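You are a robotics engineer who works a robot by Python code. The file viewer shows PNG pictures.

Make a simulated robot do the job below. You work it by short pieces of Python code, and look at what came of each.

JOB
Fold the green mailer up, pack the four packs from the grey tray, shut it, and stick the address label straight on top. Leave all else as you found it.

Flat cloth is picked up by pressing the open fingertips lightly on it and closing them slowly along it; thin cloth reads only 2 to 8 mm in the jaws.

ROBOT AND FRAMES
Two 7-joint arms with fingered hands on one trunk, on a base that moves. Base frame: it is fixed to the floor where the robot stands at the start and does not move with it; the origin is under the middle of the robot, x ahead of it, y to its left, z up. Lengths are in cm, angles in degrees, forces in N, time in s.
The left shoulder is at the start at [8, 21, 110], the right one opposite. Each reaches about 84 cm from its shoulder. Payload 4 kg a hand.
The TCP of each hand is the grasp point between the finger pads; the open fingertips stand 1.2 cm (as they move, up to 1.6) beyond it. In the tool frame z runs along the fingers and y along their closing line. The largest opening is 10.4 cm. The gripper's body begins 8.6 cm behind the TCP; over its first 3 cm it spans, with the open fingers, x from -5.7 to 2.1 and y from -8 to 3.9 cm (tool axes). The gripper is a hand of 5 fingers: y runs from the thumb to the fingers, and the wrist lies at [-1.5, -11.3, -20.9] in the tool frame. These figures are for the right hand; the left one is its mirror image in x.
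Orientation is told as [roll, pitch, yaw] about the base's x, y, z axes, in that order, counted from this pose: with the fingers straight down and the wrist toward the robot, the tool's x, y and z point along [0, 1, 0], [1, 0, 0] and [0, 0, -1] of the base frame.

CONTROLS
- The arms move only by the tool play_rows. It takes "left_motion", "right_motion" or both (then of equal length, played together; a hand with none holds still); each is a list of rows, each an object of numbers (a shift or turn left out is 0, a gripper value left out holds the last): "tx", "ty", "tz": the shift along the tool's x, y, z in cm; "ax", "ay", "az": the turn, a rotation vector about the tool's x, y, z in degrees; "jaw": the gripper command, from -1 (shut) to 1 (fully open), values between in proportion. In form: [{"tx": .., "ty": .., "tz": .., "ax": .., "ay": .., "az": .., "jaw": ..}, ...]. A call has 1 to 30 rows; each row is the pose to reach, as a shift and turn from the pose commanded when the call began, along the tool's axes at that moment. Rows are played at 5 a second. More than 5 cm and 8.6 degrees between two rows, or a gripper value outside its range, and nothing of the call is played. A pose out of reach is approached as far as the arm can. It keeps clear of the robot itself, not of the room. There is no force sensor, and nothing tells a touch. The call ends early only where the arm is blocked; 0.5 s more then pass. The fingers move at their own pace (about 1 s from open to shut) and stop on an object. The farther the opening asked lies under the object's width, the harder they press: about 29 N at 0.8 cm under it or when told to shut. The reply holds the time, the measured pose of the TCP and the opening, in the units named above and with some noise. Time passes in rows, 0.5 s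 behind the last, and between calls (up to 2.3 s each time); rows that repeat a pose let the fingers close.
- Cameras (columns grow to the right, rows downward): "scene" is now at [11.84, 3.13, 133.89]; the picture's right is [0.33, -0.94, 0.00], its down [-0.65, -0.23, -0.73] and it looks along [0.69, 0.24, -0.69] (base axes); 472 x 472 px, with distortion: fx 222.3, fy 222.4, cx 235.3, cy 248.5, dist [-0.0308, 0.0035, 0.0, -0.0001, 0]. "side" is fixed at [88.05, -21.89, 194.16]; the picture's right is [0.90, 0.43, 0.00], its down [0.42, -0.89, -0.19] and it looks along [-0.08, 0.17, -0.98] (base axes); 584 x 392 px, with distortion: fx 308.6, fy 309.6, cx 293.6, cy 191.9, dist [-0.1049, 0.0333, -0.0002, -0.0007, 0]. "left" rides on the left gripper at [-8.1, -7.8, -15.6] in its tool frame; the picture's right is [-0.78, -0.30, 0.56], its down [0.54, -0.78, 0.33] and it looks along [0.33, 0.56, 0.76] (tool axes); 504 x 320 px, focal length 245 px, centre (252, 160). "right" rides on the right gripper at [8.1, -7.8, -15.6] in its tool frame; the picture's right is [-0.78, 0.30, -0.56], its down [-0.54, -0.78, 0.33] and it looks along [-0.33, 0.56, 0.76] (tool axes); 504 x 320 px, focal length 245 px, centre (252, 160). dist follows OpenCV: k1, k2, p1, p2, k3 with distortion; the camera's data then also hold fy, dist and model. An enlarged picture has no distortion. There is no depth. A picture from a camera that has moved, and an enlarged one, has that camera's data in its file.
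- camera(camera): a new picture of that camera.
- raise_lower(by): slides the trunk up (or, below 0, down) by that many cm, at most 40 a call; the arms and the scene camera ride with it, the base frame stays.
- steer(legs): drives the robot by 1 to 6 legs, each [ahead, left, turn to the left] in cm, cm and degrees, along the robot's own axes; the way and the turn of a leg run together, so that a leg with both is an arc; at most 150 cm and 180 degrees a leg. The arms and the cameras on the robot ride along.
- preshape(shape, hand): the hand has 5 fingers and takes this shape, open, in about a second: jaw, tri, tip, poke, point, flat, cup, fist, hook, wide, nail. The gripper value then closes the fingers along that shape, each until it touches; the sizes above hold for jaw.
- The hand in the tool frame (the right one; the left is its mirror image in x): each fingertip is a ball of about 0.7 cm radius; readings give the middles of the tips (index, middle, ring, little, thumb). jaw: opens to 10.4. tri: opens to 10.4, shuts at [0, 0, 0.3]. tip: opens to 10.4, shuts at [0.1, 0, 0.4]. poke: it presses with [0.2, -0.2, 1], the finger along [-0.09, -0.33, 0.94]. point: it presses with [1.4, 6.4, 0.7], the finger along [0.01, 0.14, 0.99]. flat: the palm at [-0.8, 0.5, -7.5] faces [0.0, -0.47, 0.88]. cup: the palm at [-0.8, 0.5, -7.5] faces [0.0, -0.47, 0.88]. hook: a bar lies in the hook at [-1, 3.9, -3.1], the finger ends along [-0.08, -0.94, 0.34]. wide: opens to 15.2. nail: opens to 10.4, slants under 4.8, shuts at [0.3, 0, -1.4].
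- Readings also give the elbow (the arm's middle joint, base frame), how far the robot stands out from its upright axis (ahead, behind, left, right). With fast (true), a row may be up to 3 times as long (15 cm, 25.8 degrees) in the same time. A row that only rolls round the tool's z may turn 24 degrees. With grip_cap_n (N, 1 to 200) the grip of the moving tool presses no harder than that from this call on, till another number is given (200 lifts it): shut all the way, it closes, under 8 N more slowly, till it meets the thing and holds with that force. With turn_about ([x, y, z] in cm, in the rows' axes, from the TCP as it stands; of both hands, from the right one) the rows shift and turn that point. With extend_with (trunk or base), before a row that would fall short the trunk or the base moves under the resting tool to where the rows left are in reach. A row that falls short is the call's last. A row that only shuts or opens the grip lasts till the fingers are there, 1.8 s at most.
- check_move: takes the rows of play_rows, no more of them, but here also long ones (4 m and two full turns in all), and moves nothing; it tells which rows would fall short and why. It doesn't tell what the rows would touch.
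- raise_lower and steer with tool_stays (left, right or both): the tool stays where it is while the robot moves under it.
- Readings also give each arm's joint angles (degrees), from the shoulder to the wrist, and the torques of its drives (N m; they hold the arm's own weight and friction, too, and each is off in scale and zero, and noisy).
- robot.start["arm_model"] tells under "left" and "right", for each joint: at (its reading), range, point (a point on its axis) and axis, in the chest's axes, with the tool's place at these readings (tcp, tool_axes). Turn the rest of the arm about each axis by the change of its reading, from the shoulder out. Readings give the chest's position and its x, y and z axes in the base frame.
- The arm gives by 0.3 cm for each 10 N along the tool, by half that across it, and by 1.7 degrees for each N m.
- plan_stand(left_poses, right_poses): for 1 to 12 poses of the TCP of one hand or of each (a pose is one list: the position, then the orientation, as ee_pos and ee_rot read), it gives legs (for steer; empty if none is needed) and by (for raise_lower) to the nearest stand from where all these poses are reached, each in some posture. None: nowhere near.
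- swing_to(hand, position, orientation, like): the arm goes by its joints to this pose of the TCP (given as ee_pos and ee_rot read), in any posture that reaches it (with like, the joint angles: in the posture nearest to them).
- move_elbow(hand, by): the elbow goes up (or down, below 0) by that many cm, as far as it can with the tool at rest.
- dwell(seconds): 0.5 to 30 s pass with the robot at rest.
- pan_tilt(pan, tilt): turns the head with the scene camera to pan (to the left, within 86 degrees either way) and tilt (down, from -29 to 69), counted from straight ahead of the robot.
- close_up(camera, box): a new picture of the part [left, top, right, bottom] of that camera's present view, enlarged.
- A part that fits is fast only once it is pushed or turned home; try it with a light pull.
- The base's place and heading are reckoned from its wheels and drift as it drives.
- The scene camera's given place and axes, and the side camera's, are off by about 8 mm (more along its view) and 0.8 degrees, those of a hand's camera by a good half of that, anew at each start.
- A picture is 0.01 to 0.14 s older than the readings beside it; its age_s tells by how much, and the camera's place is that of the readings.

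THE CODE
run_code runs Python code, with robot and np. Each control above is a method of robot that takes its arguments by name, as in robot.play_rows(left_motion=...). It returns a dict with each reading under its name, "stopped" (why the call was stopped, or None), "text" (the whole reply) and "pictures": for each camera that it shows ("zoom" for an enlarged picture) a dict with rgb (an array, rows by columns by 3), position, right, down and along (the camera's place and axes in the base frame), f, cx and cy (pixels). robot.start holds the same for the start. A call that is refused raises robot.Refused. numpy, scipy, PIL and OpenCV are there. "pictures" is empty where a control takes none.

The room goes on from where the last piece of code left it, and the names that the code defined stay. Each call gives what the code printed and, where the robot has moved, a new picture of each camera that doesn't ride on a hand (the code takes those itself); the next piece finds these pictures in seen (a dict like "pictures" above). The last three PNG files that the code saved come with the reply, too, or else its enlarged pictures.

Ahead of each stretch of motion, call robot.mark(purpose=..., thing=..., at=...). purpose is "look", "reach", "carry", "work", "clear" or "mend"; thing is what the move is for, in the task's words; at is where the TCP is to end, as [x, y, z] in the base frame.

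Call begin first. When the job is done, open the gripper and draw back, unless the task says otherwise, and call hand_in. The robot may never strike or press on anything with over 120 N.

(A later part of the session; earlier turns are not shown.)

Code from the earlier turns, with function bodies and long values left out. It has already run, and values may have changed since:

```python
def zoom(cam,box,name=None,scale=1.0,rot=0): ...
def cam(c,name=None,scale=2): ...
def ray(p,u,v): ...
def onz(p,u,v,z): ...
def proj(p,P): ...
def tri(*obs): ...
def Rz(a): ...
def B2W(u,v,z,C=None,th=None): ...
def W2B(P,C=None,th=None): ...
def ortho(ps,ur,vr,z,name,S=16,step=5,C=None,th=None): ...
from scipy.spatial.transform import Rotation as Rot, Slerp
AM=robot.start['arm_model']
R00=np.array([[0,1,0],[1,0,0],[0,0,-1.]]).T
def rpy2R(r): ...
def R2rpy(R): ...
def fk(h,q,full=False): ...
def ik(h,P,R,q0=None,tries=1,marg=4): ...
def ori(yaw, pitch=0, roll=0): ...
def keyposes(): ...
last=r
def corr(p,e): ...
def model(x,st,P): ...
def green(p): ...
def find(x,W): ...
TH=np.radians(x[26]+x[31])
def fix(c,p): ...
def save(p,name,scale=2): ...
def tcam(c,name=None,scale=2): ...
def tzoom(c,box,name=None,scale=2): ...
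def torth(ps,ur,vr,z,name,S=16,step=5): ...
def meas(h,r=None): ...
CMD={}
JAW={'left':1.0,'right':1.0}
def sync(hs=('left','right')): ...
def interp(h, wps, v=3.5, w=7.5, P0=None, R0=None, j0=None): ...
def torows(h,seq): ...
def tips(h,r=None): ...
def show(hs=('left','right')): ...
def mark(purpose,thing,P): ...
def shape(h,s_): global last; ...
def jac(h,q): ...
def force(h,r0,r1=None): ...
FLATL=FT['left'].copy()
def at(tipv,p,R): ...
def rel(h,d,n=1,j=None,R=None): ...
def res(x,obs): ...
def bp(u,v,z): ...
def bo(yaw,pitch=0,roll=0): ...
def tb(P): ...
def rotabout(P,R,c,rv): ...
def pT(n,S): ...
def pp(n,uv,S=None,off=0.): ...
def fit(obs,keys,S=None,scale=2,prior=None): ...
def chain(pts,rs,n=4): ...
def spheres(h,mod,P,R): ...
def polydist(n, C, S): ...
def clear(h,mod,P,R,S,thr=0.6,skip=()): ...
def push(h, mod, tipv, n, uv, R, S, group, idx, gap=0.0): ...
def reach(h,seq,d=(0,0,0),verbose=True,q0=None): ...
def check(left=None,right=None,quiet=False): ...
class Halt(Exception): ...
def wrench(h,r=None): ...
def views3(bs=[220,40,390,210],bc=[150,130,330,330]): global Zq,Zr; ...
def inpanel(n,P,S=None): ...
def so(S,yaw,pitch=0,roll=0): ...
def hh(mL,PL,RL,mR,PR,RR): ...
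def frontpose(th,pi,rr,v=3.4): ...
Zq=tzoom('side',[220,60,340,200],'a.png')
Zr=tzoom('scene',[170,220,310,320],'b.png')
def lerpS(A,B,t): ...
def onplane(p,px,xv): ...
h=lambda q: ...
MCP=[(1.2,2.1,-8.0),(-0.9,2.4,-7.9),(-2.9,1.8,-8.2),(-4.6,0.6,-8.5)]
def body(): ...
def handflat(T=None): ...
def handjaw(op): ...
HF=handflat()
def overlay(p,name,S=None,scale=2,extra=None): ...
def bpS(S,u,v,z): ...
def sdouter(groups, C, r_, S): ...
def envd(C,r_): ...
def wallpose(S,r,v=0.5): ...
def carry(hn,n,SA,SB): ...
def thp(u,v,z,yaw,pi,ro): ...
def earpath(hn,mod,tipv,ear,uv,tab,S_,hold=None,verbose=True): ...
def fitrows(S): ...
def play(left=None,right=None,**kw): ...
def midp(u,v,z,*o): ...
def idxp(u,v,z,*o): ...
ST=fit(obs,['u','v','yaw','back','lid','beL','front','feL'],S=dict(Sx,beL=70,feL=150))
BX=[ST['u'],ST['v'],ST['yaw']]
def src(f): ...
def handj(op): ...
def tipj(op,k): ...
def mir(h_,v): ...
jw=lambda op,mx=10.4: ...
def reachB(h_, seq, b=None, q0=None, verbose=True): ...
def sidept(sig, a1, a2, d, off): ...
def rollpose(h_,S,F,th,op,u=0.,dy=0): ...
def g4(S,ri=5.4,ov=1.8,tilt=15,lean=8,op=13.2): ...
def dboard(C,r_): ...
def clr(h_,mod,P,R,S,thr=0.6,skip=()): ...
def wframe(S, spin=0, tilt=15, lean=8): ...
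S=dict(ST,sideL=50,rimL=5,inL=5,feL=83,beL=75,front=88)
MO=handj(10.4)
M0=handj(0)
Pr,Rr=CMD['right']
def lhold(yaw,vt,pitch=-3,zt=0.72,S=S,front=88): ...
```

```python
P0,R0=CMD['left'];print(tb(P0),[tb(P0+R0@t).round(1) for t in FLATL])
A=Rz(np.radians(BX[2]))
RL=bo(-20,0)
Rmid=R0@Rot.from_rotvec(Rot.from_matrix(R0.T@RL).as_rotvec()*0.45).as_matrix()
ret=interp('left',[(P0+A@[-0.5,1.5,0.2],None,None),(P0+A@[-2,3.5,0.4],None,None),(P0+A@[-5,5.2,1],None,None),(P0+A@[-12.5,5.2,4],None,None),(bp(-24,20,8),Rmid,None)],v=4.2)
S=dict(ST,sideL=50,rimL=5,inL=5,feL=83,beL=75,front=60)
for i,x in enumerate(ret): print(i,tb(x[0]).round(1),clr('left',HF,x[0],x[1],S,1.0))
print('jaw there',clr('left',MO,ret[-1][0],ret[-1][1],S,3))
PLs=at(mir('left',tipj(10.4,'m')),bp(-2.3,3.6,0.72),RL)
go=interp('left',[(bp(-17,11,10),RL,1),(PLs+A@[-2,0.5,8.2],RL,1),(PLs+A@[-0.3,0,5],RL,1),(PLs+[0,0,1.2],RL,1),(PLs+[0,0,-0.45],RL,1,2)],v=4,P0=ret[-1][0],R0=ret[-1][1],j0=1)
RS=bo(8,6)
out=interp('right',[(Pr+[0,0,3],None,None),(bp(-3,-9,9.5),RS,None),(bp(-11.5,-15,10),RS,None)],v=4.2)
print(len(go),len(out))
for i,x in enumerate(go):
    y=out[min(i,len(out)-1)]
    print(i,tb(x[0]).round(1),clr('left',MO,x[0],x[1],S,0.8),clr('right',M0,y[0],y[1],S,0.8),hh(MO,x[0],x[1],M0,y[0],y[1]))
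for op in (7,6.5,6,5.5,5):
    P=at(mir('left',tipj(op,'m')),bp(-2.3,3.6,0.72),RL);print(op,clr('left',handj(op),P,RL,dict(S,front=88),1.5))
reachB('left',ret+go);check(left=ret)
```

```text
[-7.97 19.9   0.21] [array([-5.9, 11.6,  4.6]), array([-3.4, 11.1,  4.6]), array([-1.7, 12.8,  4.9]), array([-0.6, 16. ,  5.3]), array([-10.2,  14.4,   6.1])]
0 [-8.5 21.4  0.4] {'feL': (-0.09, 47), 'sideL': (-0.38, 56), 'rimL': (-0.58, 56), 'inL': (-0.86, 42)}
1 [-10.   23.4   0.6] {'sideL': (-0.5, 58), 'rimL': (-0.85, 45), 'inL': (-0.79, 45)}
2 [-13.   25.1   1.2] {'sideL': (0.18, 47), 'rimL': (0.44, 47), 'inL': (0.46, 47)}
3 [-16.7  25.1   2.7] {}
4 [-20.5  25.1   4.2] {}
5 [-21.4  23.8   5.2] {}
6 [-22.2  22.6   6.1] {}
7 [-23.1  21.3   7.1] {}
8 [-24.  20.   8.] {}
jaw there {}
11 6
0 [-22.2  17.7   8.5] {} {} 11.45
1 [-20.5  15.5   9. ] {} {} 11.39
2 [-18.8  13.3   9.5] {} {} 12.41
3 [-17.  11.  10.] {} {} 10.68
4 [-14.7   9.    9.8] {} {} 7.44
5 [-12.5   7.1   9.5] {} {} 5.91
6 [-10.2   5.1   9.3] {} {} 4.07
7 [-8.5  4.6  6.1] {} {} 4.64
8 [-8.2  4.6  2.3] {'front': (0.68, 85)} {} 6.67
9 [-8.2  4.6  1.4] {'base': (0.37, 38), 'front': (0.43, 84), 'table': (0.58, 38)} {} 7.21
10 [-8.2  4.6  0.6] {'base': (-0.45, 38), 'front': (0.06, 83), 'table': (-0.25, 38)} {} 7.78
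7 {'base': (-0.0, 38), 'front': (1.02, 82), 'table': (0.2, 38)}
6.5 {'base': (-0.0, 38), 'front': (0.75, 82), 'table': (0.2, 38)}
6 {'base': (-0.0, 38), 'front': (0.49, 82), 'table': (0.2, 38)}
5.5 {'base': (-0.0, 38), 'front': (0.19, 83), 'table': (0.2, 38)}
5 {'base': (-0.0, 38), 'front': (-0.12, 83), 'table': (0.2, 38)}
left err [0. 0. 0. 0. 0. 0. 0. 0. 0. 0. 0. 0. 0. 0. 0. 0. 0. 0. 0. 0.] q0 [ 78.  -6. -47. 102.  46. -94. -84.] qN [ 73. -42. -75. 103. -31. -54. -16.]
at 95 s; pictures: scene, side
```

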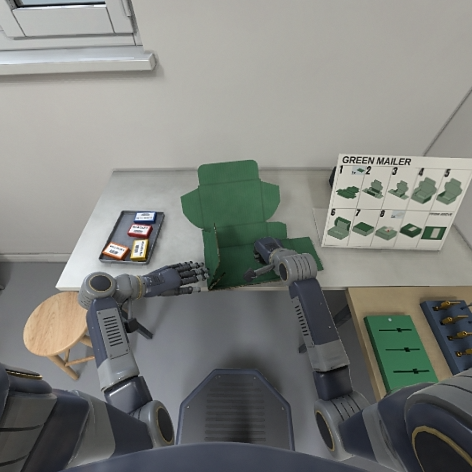

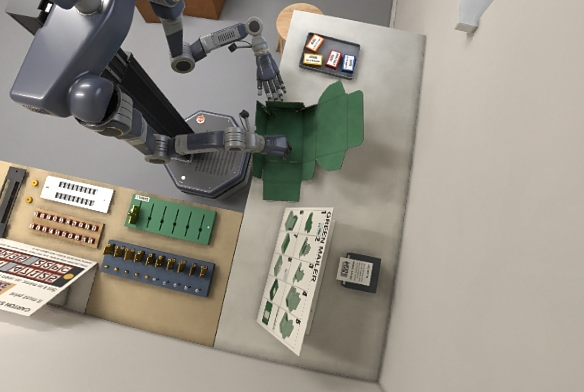

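```python
mark('clear','green mailer: left side wall',ret[-1][0])
play(left=ret)
shape('left','jaw')
views3()
```

```text
left pos [-35.22  14.47  88.26] err [ 0.04 -0.05 -0.04] rerr [-0.07  0.07 -0.02] w 0.0 
   q [ 72.4 -56.1 -14.5 142.7  31.9 -96.6 -98. ] tq [-0.06 -4.77 -0.69  5.26  1.08 -0.31 -0.04]
left jaw 9.8 [[-0.64, 5.72, 0.34], [1.14, 6.13, 0.35], [2.86, 6.24, -0.07], [4.4, 5.98, -2.14], [-0.7, -5.34, 0.27]]
at 99 s; pictures: scene, side, a.png, b.png
```

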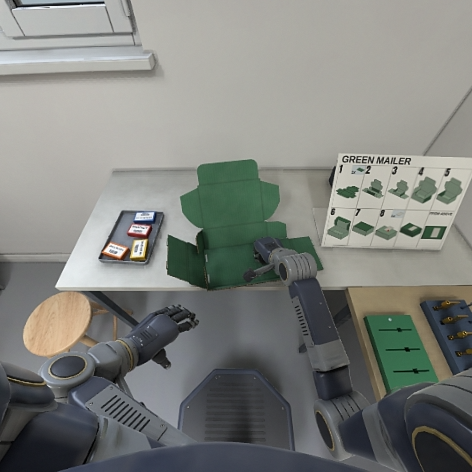

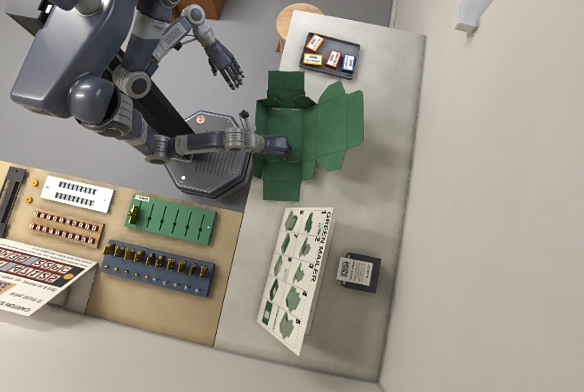

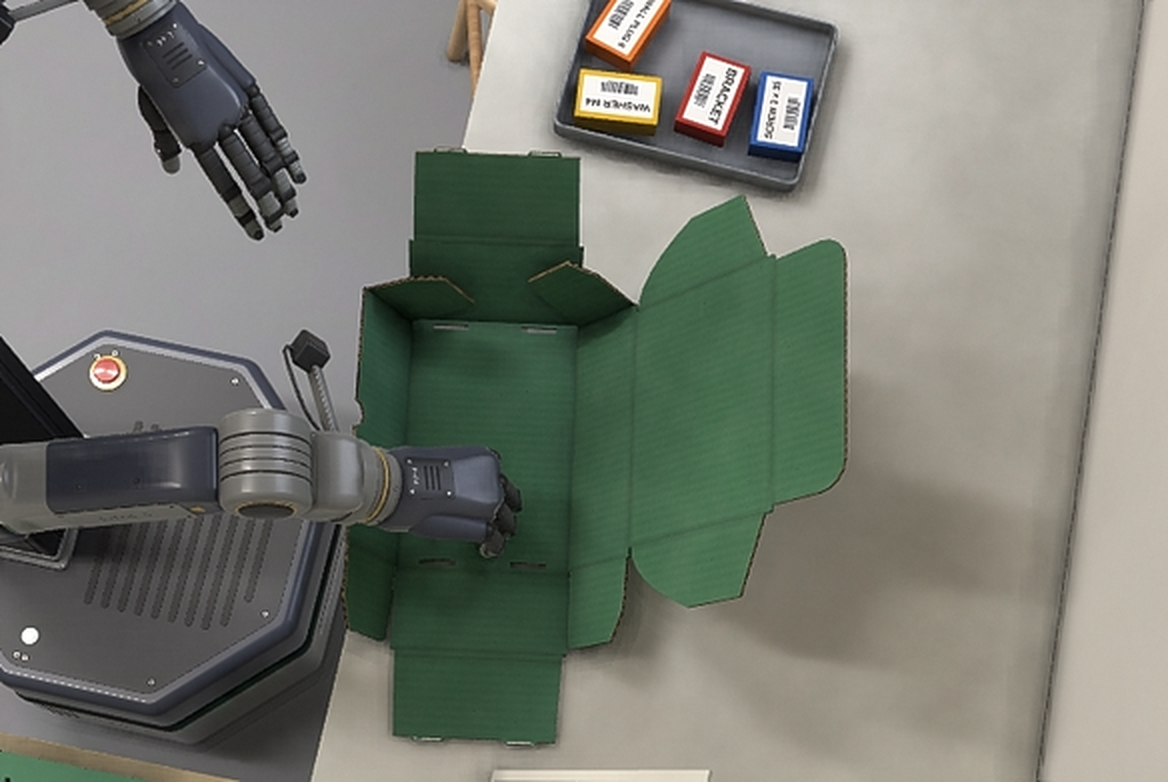

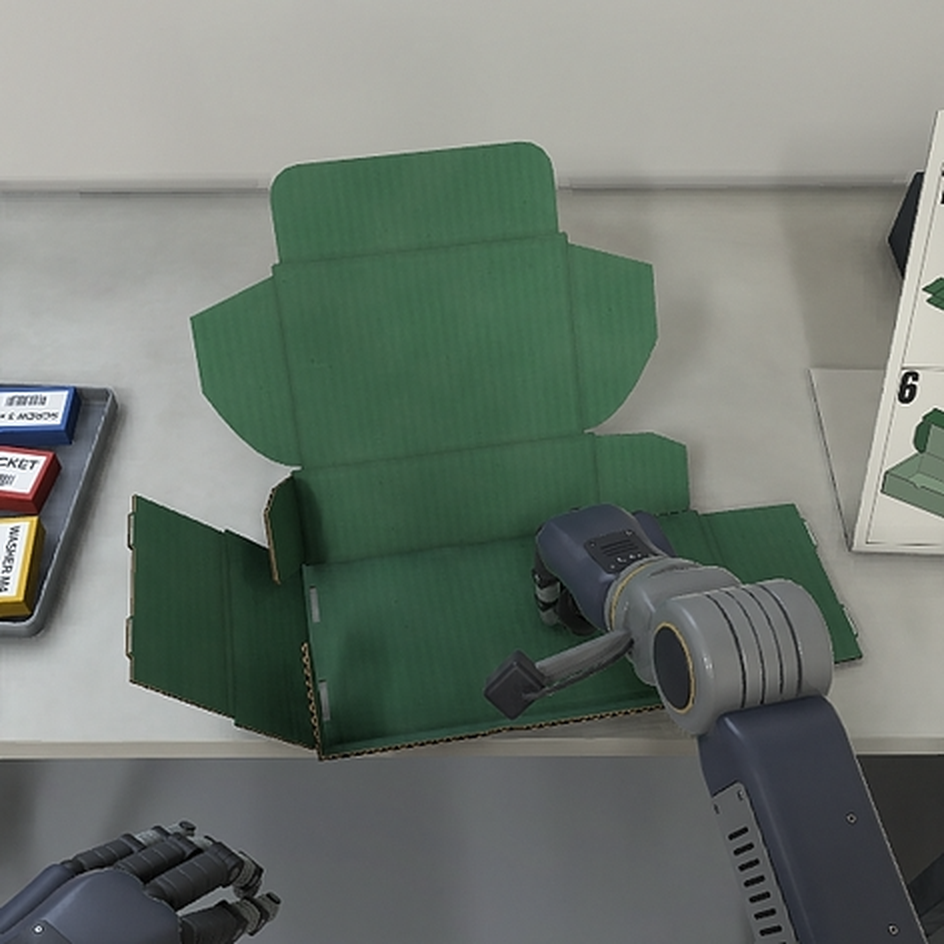

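```python
obs=[(Zq,(416,152),'inL',(-6.8,26.05)),(Zq,(579,157),'inL',(6.75,26.05)),(Zq,(410,241),'sideL',(-7.45,18.55)),(Zq,(583,247),'sideL',(7.4,18.55)),
(Zr,(133,495),'inL',(6.75,26.05)),(Zr,(131,682),'inL',(-6.8,26.05)),(Zq,(474,302),'feL',(-8.1,18.1)),(Zq,(446,279),'feL',(-12.7,18.1)),(Zq,(529,281),'beL',(8,18.1)),(Zq,(569,262),'beL',(12.55,18.1)),(Zq,(363,289),'front',(-14.45,11.2))]
ST.update(sideL=47,rimL=0,inL=0,feL=83,beL=75)
ST.update(fit(obs,['sideL','inL','feL','beL','front']))
mark('reach','green mailer: hold base, front wall upright',PLs)
r0=last
cl=[(at(mir('left',tipj(op,'m')),bp(-2.3,3.6,0.72-0.45),RL),RL,jw(op)) for op in (9.4,8.3,7.2,6.2,5.4,5.4)]
play(left=go+cl,right=out)
print(last['left_fingertips'],force('left',r0))
views3()
```

```text
{'sideL': 47.53, 'inL': 2.59, 'feL': 88.68, 'beL': 75.29, 'front': 59.58} res [ 0.3 -0.4  1.2  0.8  0.9 -0.   0.5  0.6  0.3  1.6  0.3 -0.6  0.2  0.3 -1.6 -0.4  3.7 -0.   3.   1.8  2.2 -0.2]
left hand would fall short: row 2, 3, 4, 5, 6, 7, 8, 9, 10, 11, 12, 13, 14, 15, 16, 17 (row 2: the arm would meet the robot's body; short by 3.0 cm and 7.0 degrees; another posture of the arm reaches the last pose; with extend_with the robot looks for a place from which the rows are in reach)
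left fingertips at the last pose, as now bent (base frame): [[64.5, 17.1, 80.8], [64.9, 18.8, 80.7], [64.9, 20.5, 81.2], [64.6, 22.1, 83.2], [53.5, 16.4, 80.8]]
right fingertips at the last pose, as now bent (base frame): [[61.0, -1.1, 89.9], [61.9, -2.6, 90.0], [62.7, -4.2, 90.2], [63.6, -5.4, 91.5], [61.3, -1.9, 90.3]]
Traceback (most recent call last):
  File "code80", line 8, in <module>
    play(left=go+cl,right=out)
    ~~~~^^^^^^^^^^^^^^^^^^^^^^
  File "code63", line 16, in play
    return play0(**fitrows(S),**kw)
  File "code26", line 26, in play
    if not nocheck and not check(**S): raise Halt('not played')
                                       ^^^^^^^^^^^^^^^^^^^^^^^^
Halt: not played
at 99 s; pictures: scene, side
```

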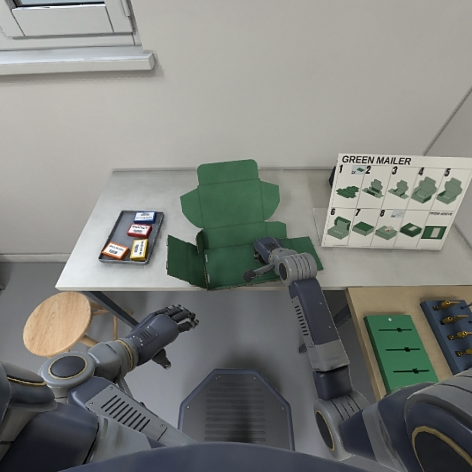

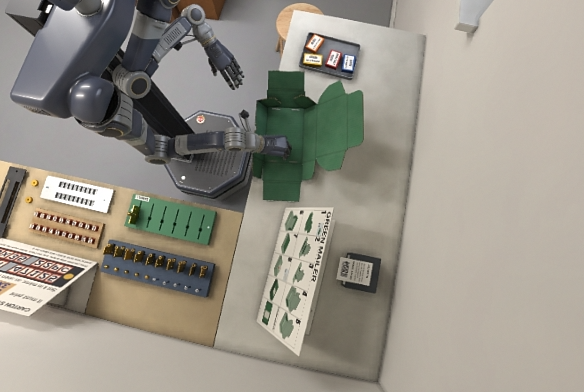

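```python
def chestT():
    return W2B(last['chest position']),Rz(-TH)@np.array(last['chest axes']).T
def fkT(h_,q):
    cp,A_=chestT();T_,R_,pts=fk(h_,q,True);return cp+A_@T_,A_@R_,[cp+A_@p for p in pts]
q=np.array(last['left_joint angles']);print(q,[p.round(0) for p in fkT('left',q)[2]])
for q0 in ([20,20,-20,100,0,-60,0],[30,10,-40,110,10,-60,-20],[10,30,-20,110,20,-70,-20]):
    Q,E=reachB('left',[go[3]]+go[4:]+cl,q0=np.array(q0,float))
    print([p.round(0) for p in fkT('left',Q[0])[2]])
    for t in np.linspace(0,1,6):
        P_,R_,pts=fkT('left',q+(Q[0]-q)*t);print('  ',tb(P_).round(1),clr('left',MO,P_,R_,ST,2),hh(MO,P_,R_,M0,Pr,Rr),pts[3].round(0))
```

```text
[ 72.4 -56.  -14.4 142.6  32.  -96.7 -98. ] [array([-50.,  22., 129.]), array([-50.,  22., 122.]), array([-52.,  15., 117.]), array([-58.,  -3., 107.]), array([-54.,   6., 108.]), array([-45.,  24., 107.]), array([-42.,  21., 102.])]
left err [0. 0. 0. 0. 0. 0. 0. 0. 0. 0. 0. 0. 0. 0.] q0 [  1. -13. -40. 134. -23. -89.  18.] qN [ -5.   7. -32.  99. -13. -73.  28.]
[array([-50.,  22., 129.]), array([-50.,  22., 122.]), array([-52.,  22., 113.]), array([-58.,  23.,  93.]), array([-52.,  20., 100.]), array([-38.,  10., 111.]), array([-34.,  10., 106.])]
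   [-24.1  19.8   8. ] {} 13.35 [-58.  -3. 107.]
   [-25.2  20.2   6.3] {} 14.24 [-63.   2. 103.]
   [-24.5  20.5   5.4] {} 14.2 [-65.   9. 100.]
   [-22.2  19.5   5.6] {} 12.72 [-65.  15.  97.]
   [-19.3  16.4   7.1] {} 9.28 [-62.  20.  95.]
   [-17.  11.  10.] {} 4.25 [-58.  23.  93.]
left err [0. 0. 0. 0. 0. 0. 0. 0. 0. 0. 0. 0. 0. 0.] q0 [ 19. -18. -54. 134. -25. -86.  12.] qN [  4.   8. -42.  99. -12. -73.  30.]
[array([-50.,  22., 129.]), array([-50.,  22., 122.]), array([-53.,  21., 113.]), array([-60.,  20.,  94.]), array([-53.,  18., 100.]), array([-38.,  10., 111.]), array([-34.,  10., 106.])]
   [-24.1  19.8   8. ] {} 13.35 [-58.  -3. 107.]
   [-24.2  19.6   6.7] {} 13.3 [-62.   1. 103.]
   [-23.2  19.2   6.1] {} 12.54 [-64.   6. 100.]
   [-21.3  17.9   6.4] {} 10.96 [-64.  11.  98.]
   [-19.   15.3   7.6] {} 8.14 [-63.  16.  95.]
   [-17.  11.  10.] {} 4.25 [-60.  20.  94.]
left err [0. 0. 0. 0. 0. 0. 0. 0. 0. 0. 0. 0. 0. 0.] q0 [ -4. -12. -35. 134. -22. -89.  20.] qN [ -7.   7. -29.  99. -13. -73.  28.]
[array([-50.,  22., 129.]), array([-50.,  22., 122.]), array([-52.,  22., 113.]), array([-58.,  24.,  93.]), array([-52.,  20., 100.]), array([-38.,  10., 111.]), array([-34.,  10., 106.])]
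   [-24.1  19.8   8. ] {} 13.35 [-58.  -3. 107.]
   [-25.5  20.4   6.1] {} 14.54 [-63.   3. 103.]
   [-24.9  20.9   5.2] {} 14.72 [-65.   9. 100.]
   [-22.5  20.    5.4] {} 13.27 [-65.  15.  97.]
   [-19.3  16.8   6.9] {} 9.64 [-62.  21.  94.]
   [-17.  11.  10.] {} 4.25 [-58.  24.  93.]
at 99 s; pictures: none, as the robot has not moved
```

```python
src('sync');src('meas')
def toee(P,R):
    Rw=Rz(TH)@R;e=Rot.from_matrix(Rw@R00.T).as_euler('xyz',degrees=True)
    return [float(a) for a in B2W(*P)],[float(a) for a in e]
print(toee(*meas('left')),last['left_ee_pos'],last['left_ee_rot'])
def swing(h_,P,R,like=None):
    global last
    p,e=toee(P,R);kw={} if like is None else {'like':[float(a) for a in like]}
    last=robot.swing_to(hand=h_,position=p,orientation=e,**kw);CMD[h_]=(np.array(P,float),R.copy());show([h_])
    if last['stopped']: print(last['text']);sync([h_]);raise Halt('swing')
Q,E=reachB('left',[go[3]],q0=np.array([10,30,-20,110,20,-70,-20.]),verbose=False)
assert np.allclose(toee(*meas('left'))[1],last['left_ee_rot'],atol=0.3)
mark('reach','green mailer: hold base, front wall upright',PLs)
swing('left',go[3][0],go[3][1],Q[0])
g2=[(go[3][0]+(go[4][0]-go[3][0])*0.5,RL,1.0)]+go[4:]
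print(check(left=g2+cl,right=out))
```

```text
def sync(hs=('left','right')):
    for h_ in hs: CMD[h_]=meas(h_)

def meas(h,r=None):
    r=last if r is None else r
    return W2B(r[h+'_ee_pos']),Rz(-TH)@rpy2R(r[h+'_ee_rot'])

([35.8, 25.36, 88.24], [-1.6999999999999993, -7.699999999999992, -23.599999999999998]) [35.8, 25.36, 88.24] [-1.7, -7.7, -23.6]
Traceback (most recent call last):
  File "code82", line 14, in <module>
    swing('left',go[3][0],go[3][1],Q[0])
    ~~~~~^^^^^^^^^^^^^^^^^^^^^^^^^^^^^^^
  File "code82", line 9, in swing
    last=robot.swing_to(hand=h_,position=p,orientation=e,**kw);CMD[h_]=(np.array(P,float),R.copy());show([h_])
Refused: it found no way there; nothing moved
at 99 s; pictures: scene, side
```

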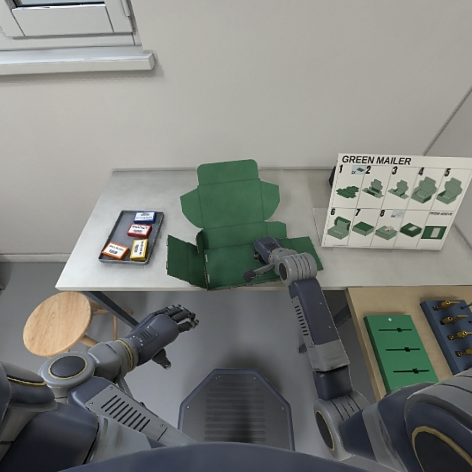

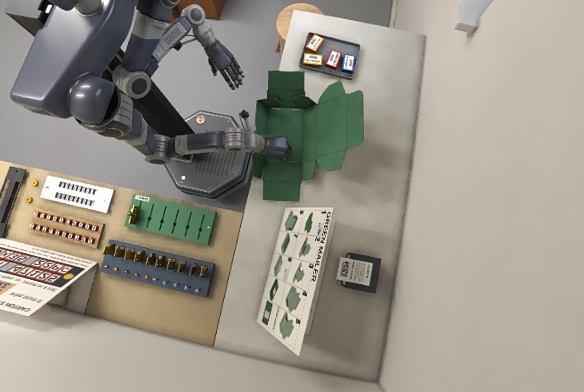

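```python
Pl,Rl=CMD['left']
tail=interp('left',[(PLs+A@[-0.3,0,5],RL,1),(PLs+[0,0,1.2],RL,1),(PLs+[0,0,-0.45],RL,1,2)],v=4,P0=PLs+A@[-2,0.5,8.2],R0=RL,j0=1)
for via in [(-16,18,10),(-14,16,13),(-17,20,6)]:
    for Rv in (Rl,RL):
        g=interp('left',[(bp(*via),Rv,1),(PLs+A@[-2,0.5,8.2],RL,1)],v=4)+tail
        print(via,len(g));t=robot.check_move(left_motion=torows('left',g),right_motion=torows('right',out+[out[-1]]*(len(g)-len(out))))['text'];print(t[:260])
```

```text
(-16, 18, 10) 11
every row is in reach
left fingertips at the last pose, as now bent (base frame): [[62.1, 17.0, 80.6], [62.4, 18.7, 80.5], [62.4, 20.4, 81.0], [62.1, 22.0, 83.0], [51.0, 16.3, 80.6]]
right fingertips at the last pose, as now bent (base frame): [[61.0, -1.1, 89
(-16, 18, 10) 12
left hand would fall short: row 5, 6, 7, 8, 9, 10, 11, 12 (row 5: the arm would meet the robot's body; short by 3.3 cm and 0.0 degrees; another posture of the arm reaches the last pose; with extend_with the robot looks for a place from which the rows are in re
(-14, 16, 13) 11
every row is in reach
left fingertips at the last pose, as now bent (base frame): [[62.1, 17.0, 80.6], [62.4, 18.7, 80.5], [62.4, 20.4, 81.0], [62.1, 22.0, 83.0], [51.0, 16.3, 80.6]]
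right fingertips at the last pose, as now bent (base frame): [[61.0, -1.1, 89
(-14, 16, 13) 12
left hand would fall short: row 2, 3, 4, 5, 6, 7, 8, 9, 10, 11, 12 (row 2: the arm would meet the robot's body; short by 2.9 cm and 7.0 degrees; another posture of the arm reaches the last pose; with extend_with the robot looks for a place from which the rows 
(-17, 20, 6) 11
every row is in reach
left fingertips at the last pose, as now bent (base frame): [[62.1, 17.0, 80.6], [62.4, 18.7, 80.5], [62.4, 20.4, 81.0], [62.1, 22.0, 83.0], [51.0, 16.3, 80.6]]
right fingertips at the last pose, as now bent (base frame): [[61.0, -1.1, 89
(-17, 20, 6) 13
left hand would fall short: row 5, 6, 7, 8, 9, 10, 11, 12, 13 (row 5: the arm would meet the robot's body; short by 0.7 cm and 0.0 degrees; another posture of the arm reaches the last pose; with extend_with the robot looks for a place from which the rows are i
at 99 s; pictures: scene, side
```

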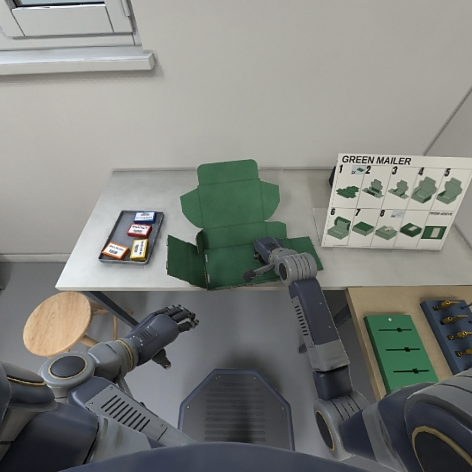

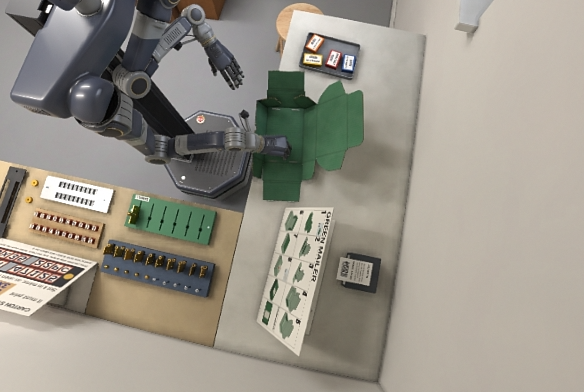

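```python
g=interp('left',[(bp(-16.5,16.5,11),Rl,1),(PLs+A@[-2,0.5,8.6],RL,1)],v=4)+tail
ok=True
for i,x in enumerate(g):
    y=out[min(i,len(out)-1)];c=clr('left',MO,x[0],x[1],ST,0.9);d=hh(MO,x[0],x[1],M0,y[0],y[1]);print(i,c,d)
    if i<len(g)-3 and (d<2.5 or any(v[0]<0.3 for v in c.values())): ok=False
if ok:
    r0=last
    play(left=g+cl,right=out)
    print(last['left_fingertips'],force('left',r0),last['left_elbow'])
    views3()
```

```text
0 {} 11.98
1 {} 12.21
2 {} 13.33
3 {} 14.02
4 {} 12.24
5 {} 8.5
6 {} 4.1
7 {} 4.64
8 {'front': (0.64, 85)} 6.67
9 {'base': (0.37, 38), 'front': (0.4, 84), 'table': (0.58, 38)} 7.21
10 {'base': (-0.45, 38), 'front': (0.03, 83), 'table': (-0.25, 38)} 7.78
left pos [-14.66   1.23  81.46] err [ 0.05 -0.26  0.35] rerr [-0.32 -0.65  0.04] w 5.59 
   q [ 80.9 -48.  -77.   99.9 -33.  -51.4 -22. ] tq [ 0.51 -5.94 -1.71  2.75 -0.08  0.29 -0.08]
right pos [-16.95 -17.98  90.2 ] err [ 0.18 -0.06 -0.1 ] rerr [-0.44 -0.25  0.09] w 0.0 
   q [ -4.7  -2.7  13.2 124.7  18.  -82.3 -22.3] tq [ 0.02  4.29 -0.08  5.89  0.32  0.96 -0.03]
[[-0.6, 3.65, 0.42], [1.15, 3.32, 0.28], [2.86, 3.42, 0.01], [4.33, 3.59, -1.19], [0.08, -3.51, 0.3]] [-7.21  4.8   7.05] [19.46, 6.68, 101.98]
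at 103 s; pictures: scene, side, a.png, b.png
```

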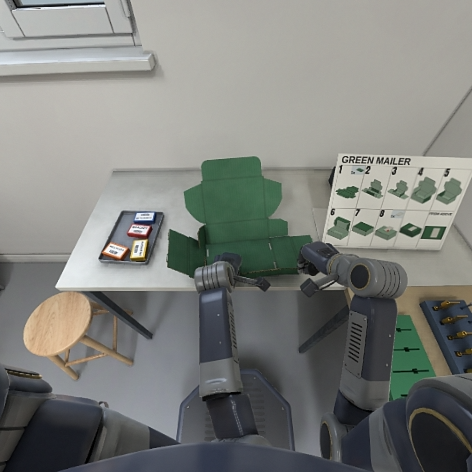

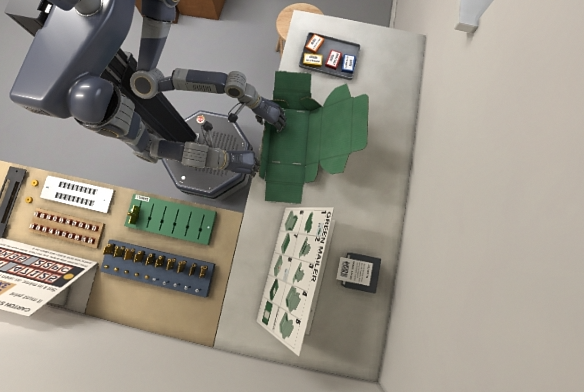

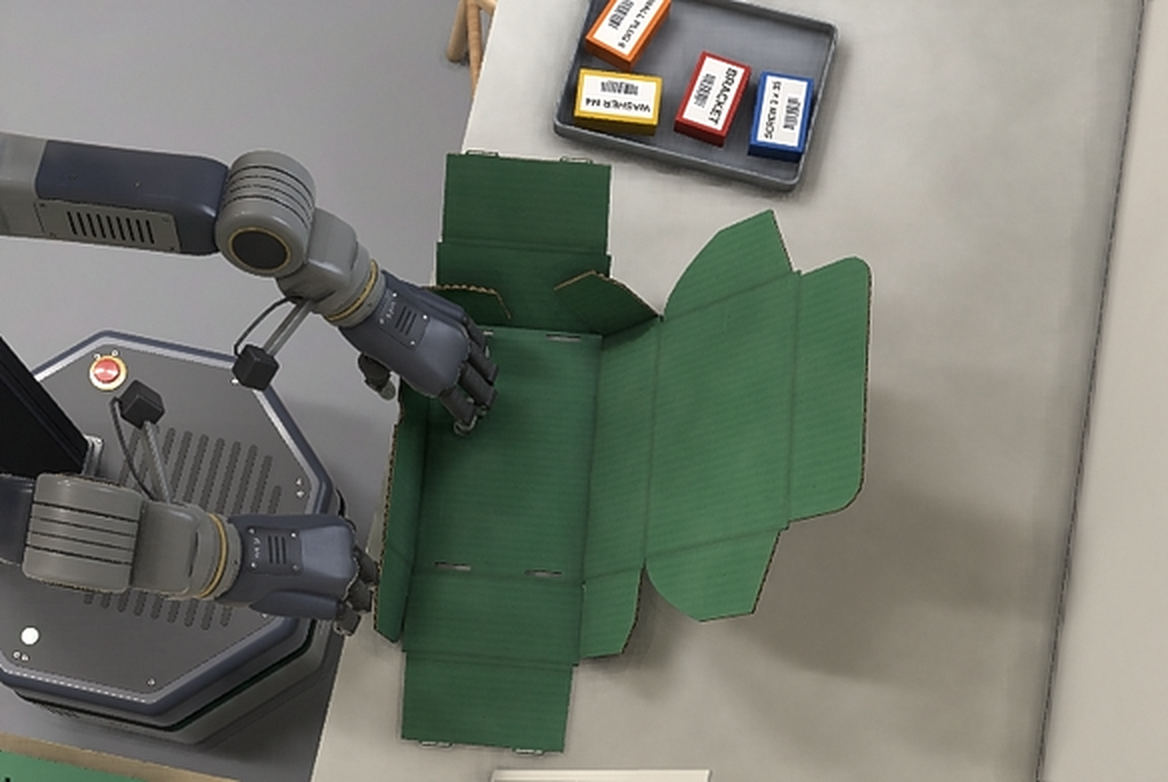

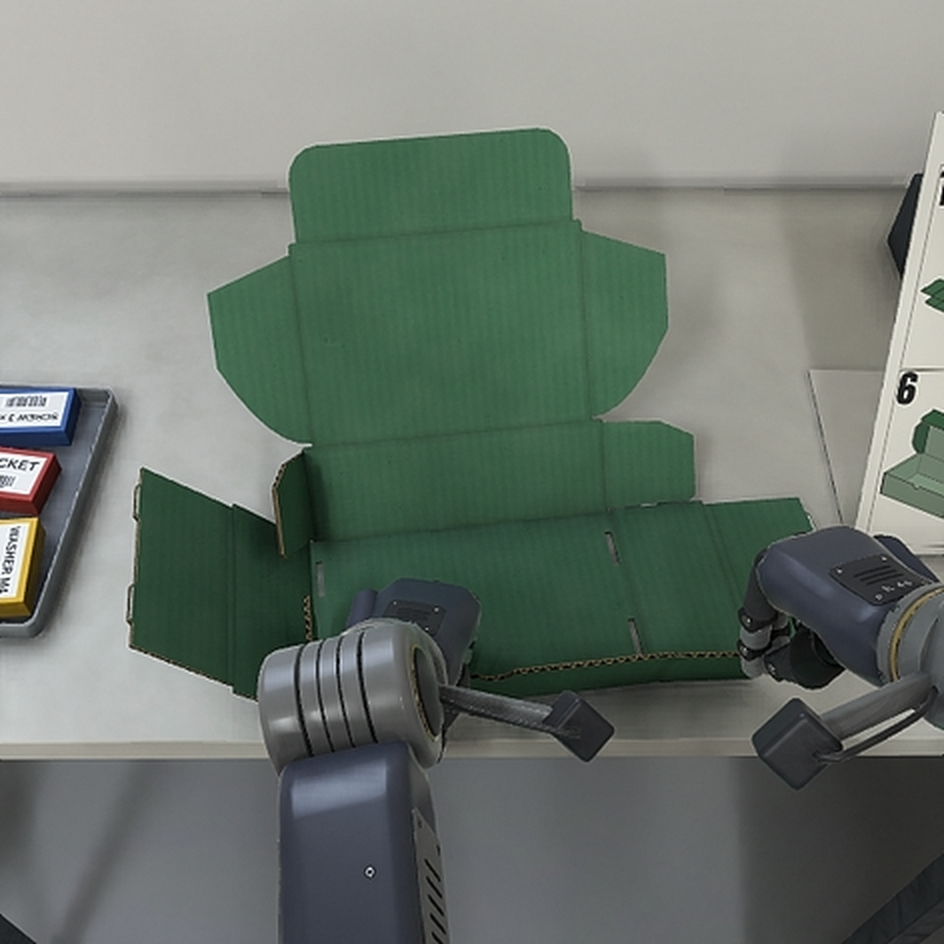

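```python
obs=[(Zq,(402,739),'inR',(-6.8,-26.05)),(Zq,(564,752),'inR',(6.75,-26.05)),(Zq,(447,154),'inL',(-6.8,26.05)),(Zq,(610,166),'inL',(6.75,26.05)),
(Zq,(771,209),'wingL',(25.8,16.5)),(Zq,(753,612),'wingR',(25.8,-16.5)),(Zq,(701,621),'wingR',(20.6,-16.5)),
(Zr,(799,497),'inR',(6.75,-26.05)),(Zr,(207,295),'wingL',(25.8,16.5)),(Zr,(665,253),'wingR',(25.8,-16.5)),(Zr,(141,467),'inL',(6.75,26.05)),(Zr,(131,648),'inL',(-6.8,26.05)),
(Zr,(693,434),'beR',(12.55,-18.1)),(Zq,(623,653),'beR',(12.55,-18.1)),(Zq,(399,641),'feR',(-8.1,-18.1)),(Zq,(379,632),'feR',(-12.7,-18.1)),(Zq,(404,412),'front',(-13.4,0)),(Zr,(311,541),'base',(7.35,11.45))]
ST.update(fit(obs,['u','v','yaw','front','back','lid','feR','beR','sideL']));BX[:]=[ST['u'],ST['v'],ST['yaw']]
Pm,Rm=meas('left');C,r_=spheres('left',handj(5.5),Pm,Rm)
z1=tzoom('side',[265,80,315,130],'c.png')
overlay(Zq,'a.png',extra=list(zip(C,r_))[-13:]);overlay(Zr,'b.png')
print(tb(Pm),[tb(Pm+Rm@np.array(t)).round(2) for t in last['left_fingertips']],pp('inR',(6.75,-26.05)))
```

```text
{'u': -6.46, 'v': -1.39, 'yaw': 7.33, 'front': 76.25, 'back': 45.57, 'lid': 3.65, 'feR': -3.48, 'beR': 2.01, 'sideL': 45.86} res [ 1.4 -0.6  0.6 -0.7  1.  -0.2  1.2 -0.3  0.5  2.7 -2.1 -0.6 -1.6 -0.1 -3.1 -0.3  1.6  0.6 -1.5  2.5  0.4  2.2  0.3 -1.9 -1.6  0.  -0.5 -0.8 -0.8
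  2.6  0.7 -2.3 -0.4  5.5 -0.3  0.3]
[-7.8   3.64  1.16] [array([-4.5 ,  1.95,  0.79]), array([-4.28,  3.72,  0.92]), array([-3.67,  5.32,  1.18]), array([-3.07,  6.68,  2.38]), array([-11.11,   4.78,   0.82])] [[  3.56 -26.36  80.2 ]]
at 103 s; pictures: c.png, a.png, b.png
```

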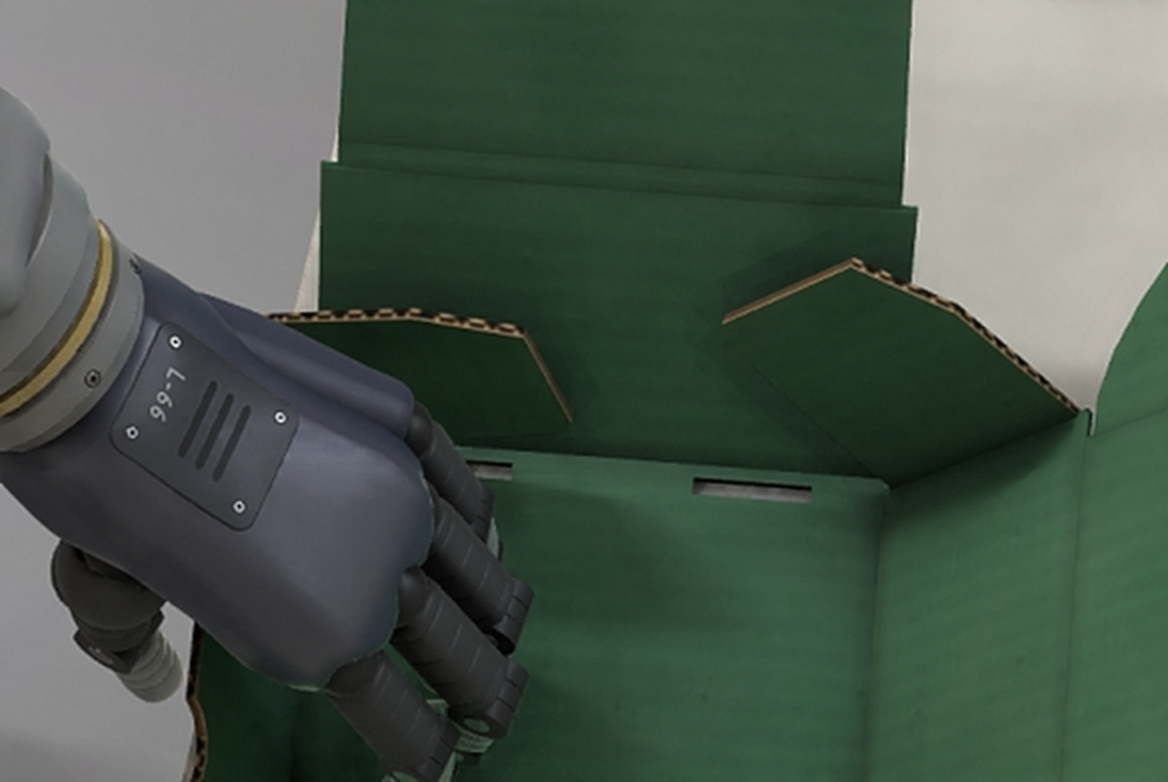

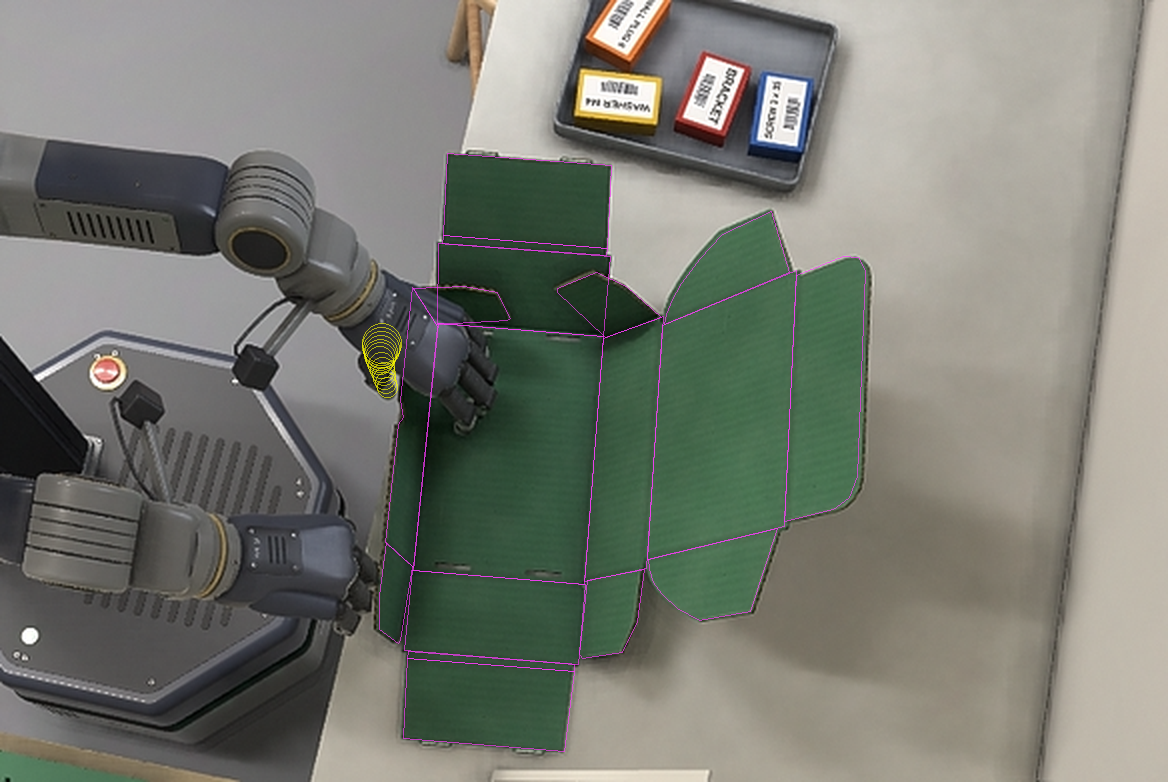

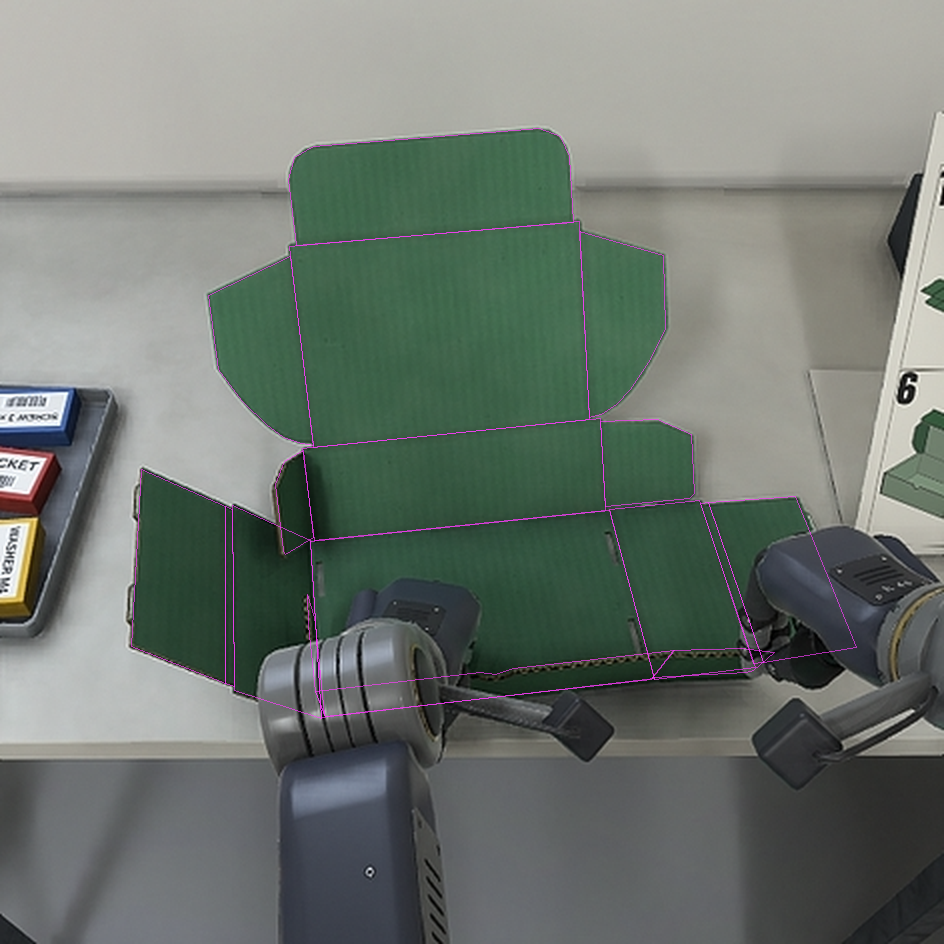

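```python
ST.update(feL=88,beL=75,rimL=1,inL=1)
A=Rz(np.radians(BX[2]));ML=handj(5.5);PLh,RLh=CMD['left']
def contact(h_,mod,P,R,n,S):
    C,r_=spheres(h_,mod,P,R);d,z,ins=polydist(n,C,S);i=int((d-r_).argmin());return i,inpanel(n,C[i],S).round(1),bool(ins[i])
tab=[(-4,(5,18,0),3.4),(18,(12,17,0),3.4),(42,(20,15,0),3.5),(66,(28,12,0),3.7),(90,(36,9,0),4.0),(112,(44,6,0),4.3),(132,(52,3,0),4.6),(148,(59,0,0),4.8),(160,(66,0,0),4.9),(168,(70,0,0),4.9)]
SW=[]
for ph,o,r in tab:
    S=dict(ST,feR=ph);R=so(S,*o)
    P=push('right',M0,tipj(0,'i'),'feR',(-7.4-r,-11.2-(3.6 if ph<60 else 4.6)),R,S,['feR'],np.arange(len(M0)));SW.append((P,R,-1.0))
    print(ph,tb(P).round(1),contact('right',M0,P,R,'feR',S),clr('right',M0,P,R,S,0.7,skip=('feR',)),hh(ML,PLh,RLh,M0,P,R))
print(tb(CMD['right'][0]),JAW)
reachB('right',SW);print(len(M0))
```

```text
-4 [-12.  -15.3   2.6] (45, array([-13.8, -16.2,  -0.9]), False) {} 5.74
18 [-10.3 -16.2   3. ] (31, array([-14.4, -14.9,  -0.9]), False) {} 6.83
42 [ -8.3 -16.4   3.6] (31, array([-14.4, -15.5,  -0.9]), False) {} 7.82
66 [ -5.5 -16.    4.5] (33, array([-13.4, -16.9,  -0.9]), False) {} 8.37
90 [ -4.2 -13.9   5.2] (33, array([-13.6, -17.2,  -0.8]), False) {} 8.0
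112 [ -3.9 -11.7   5.5] (34, array([-13.3, -17.3,  -0.9]), False) {} 7.52
132 [-4.5 -9.8  5.7] (35, array([-13.2, -17. ,  -0.9]), True) {} 7.13
148 [-5.4 -8.7  5.7] (38, array([-12.2, -15.8,  -0.8]), True) {} 5.86
160 [-6.  -8.1  5.6] (38, array([-12.3, -15.8,  -0.8]), True) {} 5.07
168 [-6.5 -7.8  5.5] (38, array([-12.3, -15.8,  -0.8]), True) {} 4.73
[-12.69 -15.04  10.  ] {'left': 0.03846153846153855, 'right': np.float64(-1.0)}
right err [0. 0. 0. 0. 0. 0. 0. 0. 0. 0.] q0 [ -3. -20.  10. 115.  25. -44. -26.] qN [  -0.   24.    2.   88.   36. -101.  -69.]
91
at 103 s; pictures: none, as the robot has not moved
```

```python
S=dict(ST,beR=2,feR=85)
for op in (10.4,6,4):
  mod=handj(op)
  for spin in (30,42,54):
    for tilt in (15,28):
      for lean in (8,):
        R=wframe(S,spin,tilt,lean);o=[]
        for l,r in ((7.9,4.2),(5.6,4.2)):
            P=at(tipj(op,'i'),pp('beR',(7.35+r,-11.2-l),S,-0.9)[0],R);o.append(clr('right',mod,P,R,S,0.3))
        print(op,spin,tilt,lean,o,reachB('right',[(P,R)],verbose=False)[0].round())
```

```text
10.4 30 15 8 [{'table': (0.18, 64), 'board': (1.9, 68)}, {'beR': (-0.63, 64), 'sideR': (0.15, 64), 'rimR': (0.28, 77), 'inR': (0.27, 77), 'table': (0.13, 64)}] [[ -6.  36.  29.  67.  17. -84.  47.]]
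10.4 30 28 8 [{'board': (1.7, 68)}, {'beR': (-0.55, 64), 'board': (3.9, 68)}] [[ -4.  44.  24.  59.  10. -90.  43.]]
10.4 42 15 8 [{'table': (0.29, 64), 'board': (3.0, 69)}, {'beR': (-0.81, 64), 'sideR': (0.17, 64), 'table': (0.24, 64)}] [[-14.  32.  27.  75.   7. -78.  60.]]
10.4 42 28 8 [{'board': (2.7, 69)}, {'beR': (-0.77, 50)}] [[-11.  40.  23.  67.   0. -87.  56.]]
10.4 54 15 8 [{}, {'beR': (-0.78, 36), 'sideR': (0.2, 64)}] [[-20.  30.  25.  78.  -6. -74.  75.]]
10.4 54 28 8 [{}, {'beR': (-0.71, 50)}] [[-16.  38.  20.  69. -10. -84.  69.]]
6 30 15 8 [{'inR': (0.05, 77), 'table': (0.18, 64), 'board': (0.9, 9)}, {'beR': (-0.63, 64), 'sideR': (0.15, 64), 'rimR': (-0.01, 77), 'inR': (-0.01, 77), 'table': (0.13, 64), 'board': (3.1, 9)}] [[ -4.  38.  28.  60.  17. -81.  44.]]
6 30 28 8 [{'board': (0.6, 12)}, {'beR': (-0.55, 64), 'board': (2.9, 12)}] [[ -1.  46.  23.  52.  10. -87.  41.]]
6 42 15 8 [{'table': (0.29, 64), 'board': (2.4, 8)}, {'beR': (-0.81, 64), 'sideR': (0.17, 64), 'rimR': (0.29, 77), 'table': (0.24, 64)}] [[-11.  34.  28.  70.   8. -76.  57.]]
6 42 28 8 [{'board': (2.3, 8)}, {'beR': (-0.66, 50)}] [[ -8.  42.  23.  61.   1. -84.  53.]]
6 54 15 8 [{'board': (4.0, 4)}, {'beR': (-0.77, 49), 'sideR': (0.2, 64)}] [[-18.  31.  26.  75.  -5. -72.  72.]]
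6 54 28 8 [{'board': (3.7, 69)}, {'beR': (-0.81, 50)}] [[-14.  39.  21.  66. -10. -82.  67.]]
4 30 15 8 [{'inR': (-0.08, 77), 'table': (0.12, 77), 'board': (0.2, 9)}, {'beR': (-0.63, 64), 'sideR': (0.12, 77), 'rimR': (-0.13, 77), 'inR': (-0.13, 77), 'table': (0.07, 77), 'board': (2.5, 9)}] [[ -2.  40.  28.  57.  17. -80.  43.]]
4 30 28 8 [{'board': (0.0, 12)}, {'beR': (-0.55, 64), 'board': (2.3, 12)}] [[ -0.  47.  23.  49.  10. -85.  40.]]
4 42 15 8 [{'inR': (0.22, 77), 'table': (0.29, 64), 'board': (1.6, 8)}, {'beR': (-0.81, 64), 'sideR': (0.17, 64), 'rimR': (0.16, 77), 'inR': (0.27, 77), 'table': (0.24, 64), 'board': (3.9, 8)}] [[-10.  35.  28.  68.   8. -75.  56.]]
4 42 28 8 [{'board': (1.7, 8)}, {'beR': (-0.61, 50), 'board': (4.0, 8)}] [[ -7.  43.  22.  59.   1. -82.  53.]]
4 54 15 8 [{'board': (3.2, 4)}, {'beR': (-0.83, 49), 'sideR': (0.2, 64)}] [[-17.  31.  26.  73.  -5. -71.  71.]]
4 54 28 8 [{'board': (3.2, 8)}, {'beR': (-0.81, 50)}] [[-13.  40.  21.  64. -10. -81.  66.]]
at 103 s; pictures: none, as the robot has not moved
```

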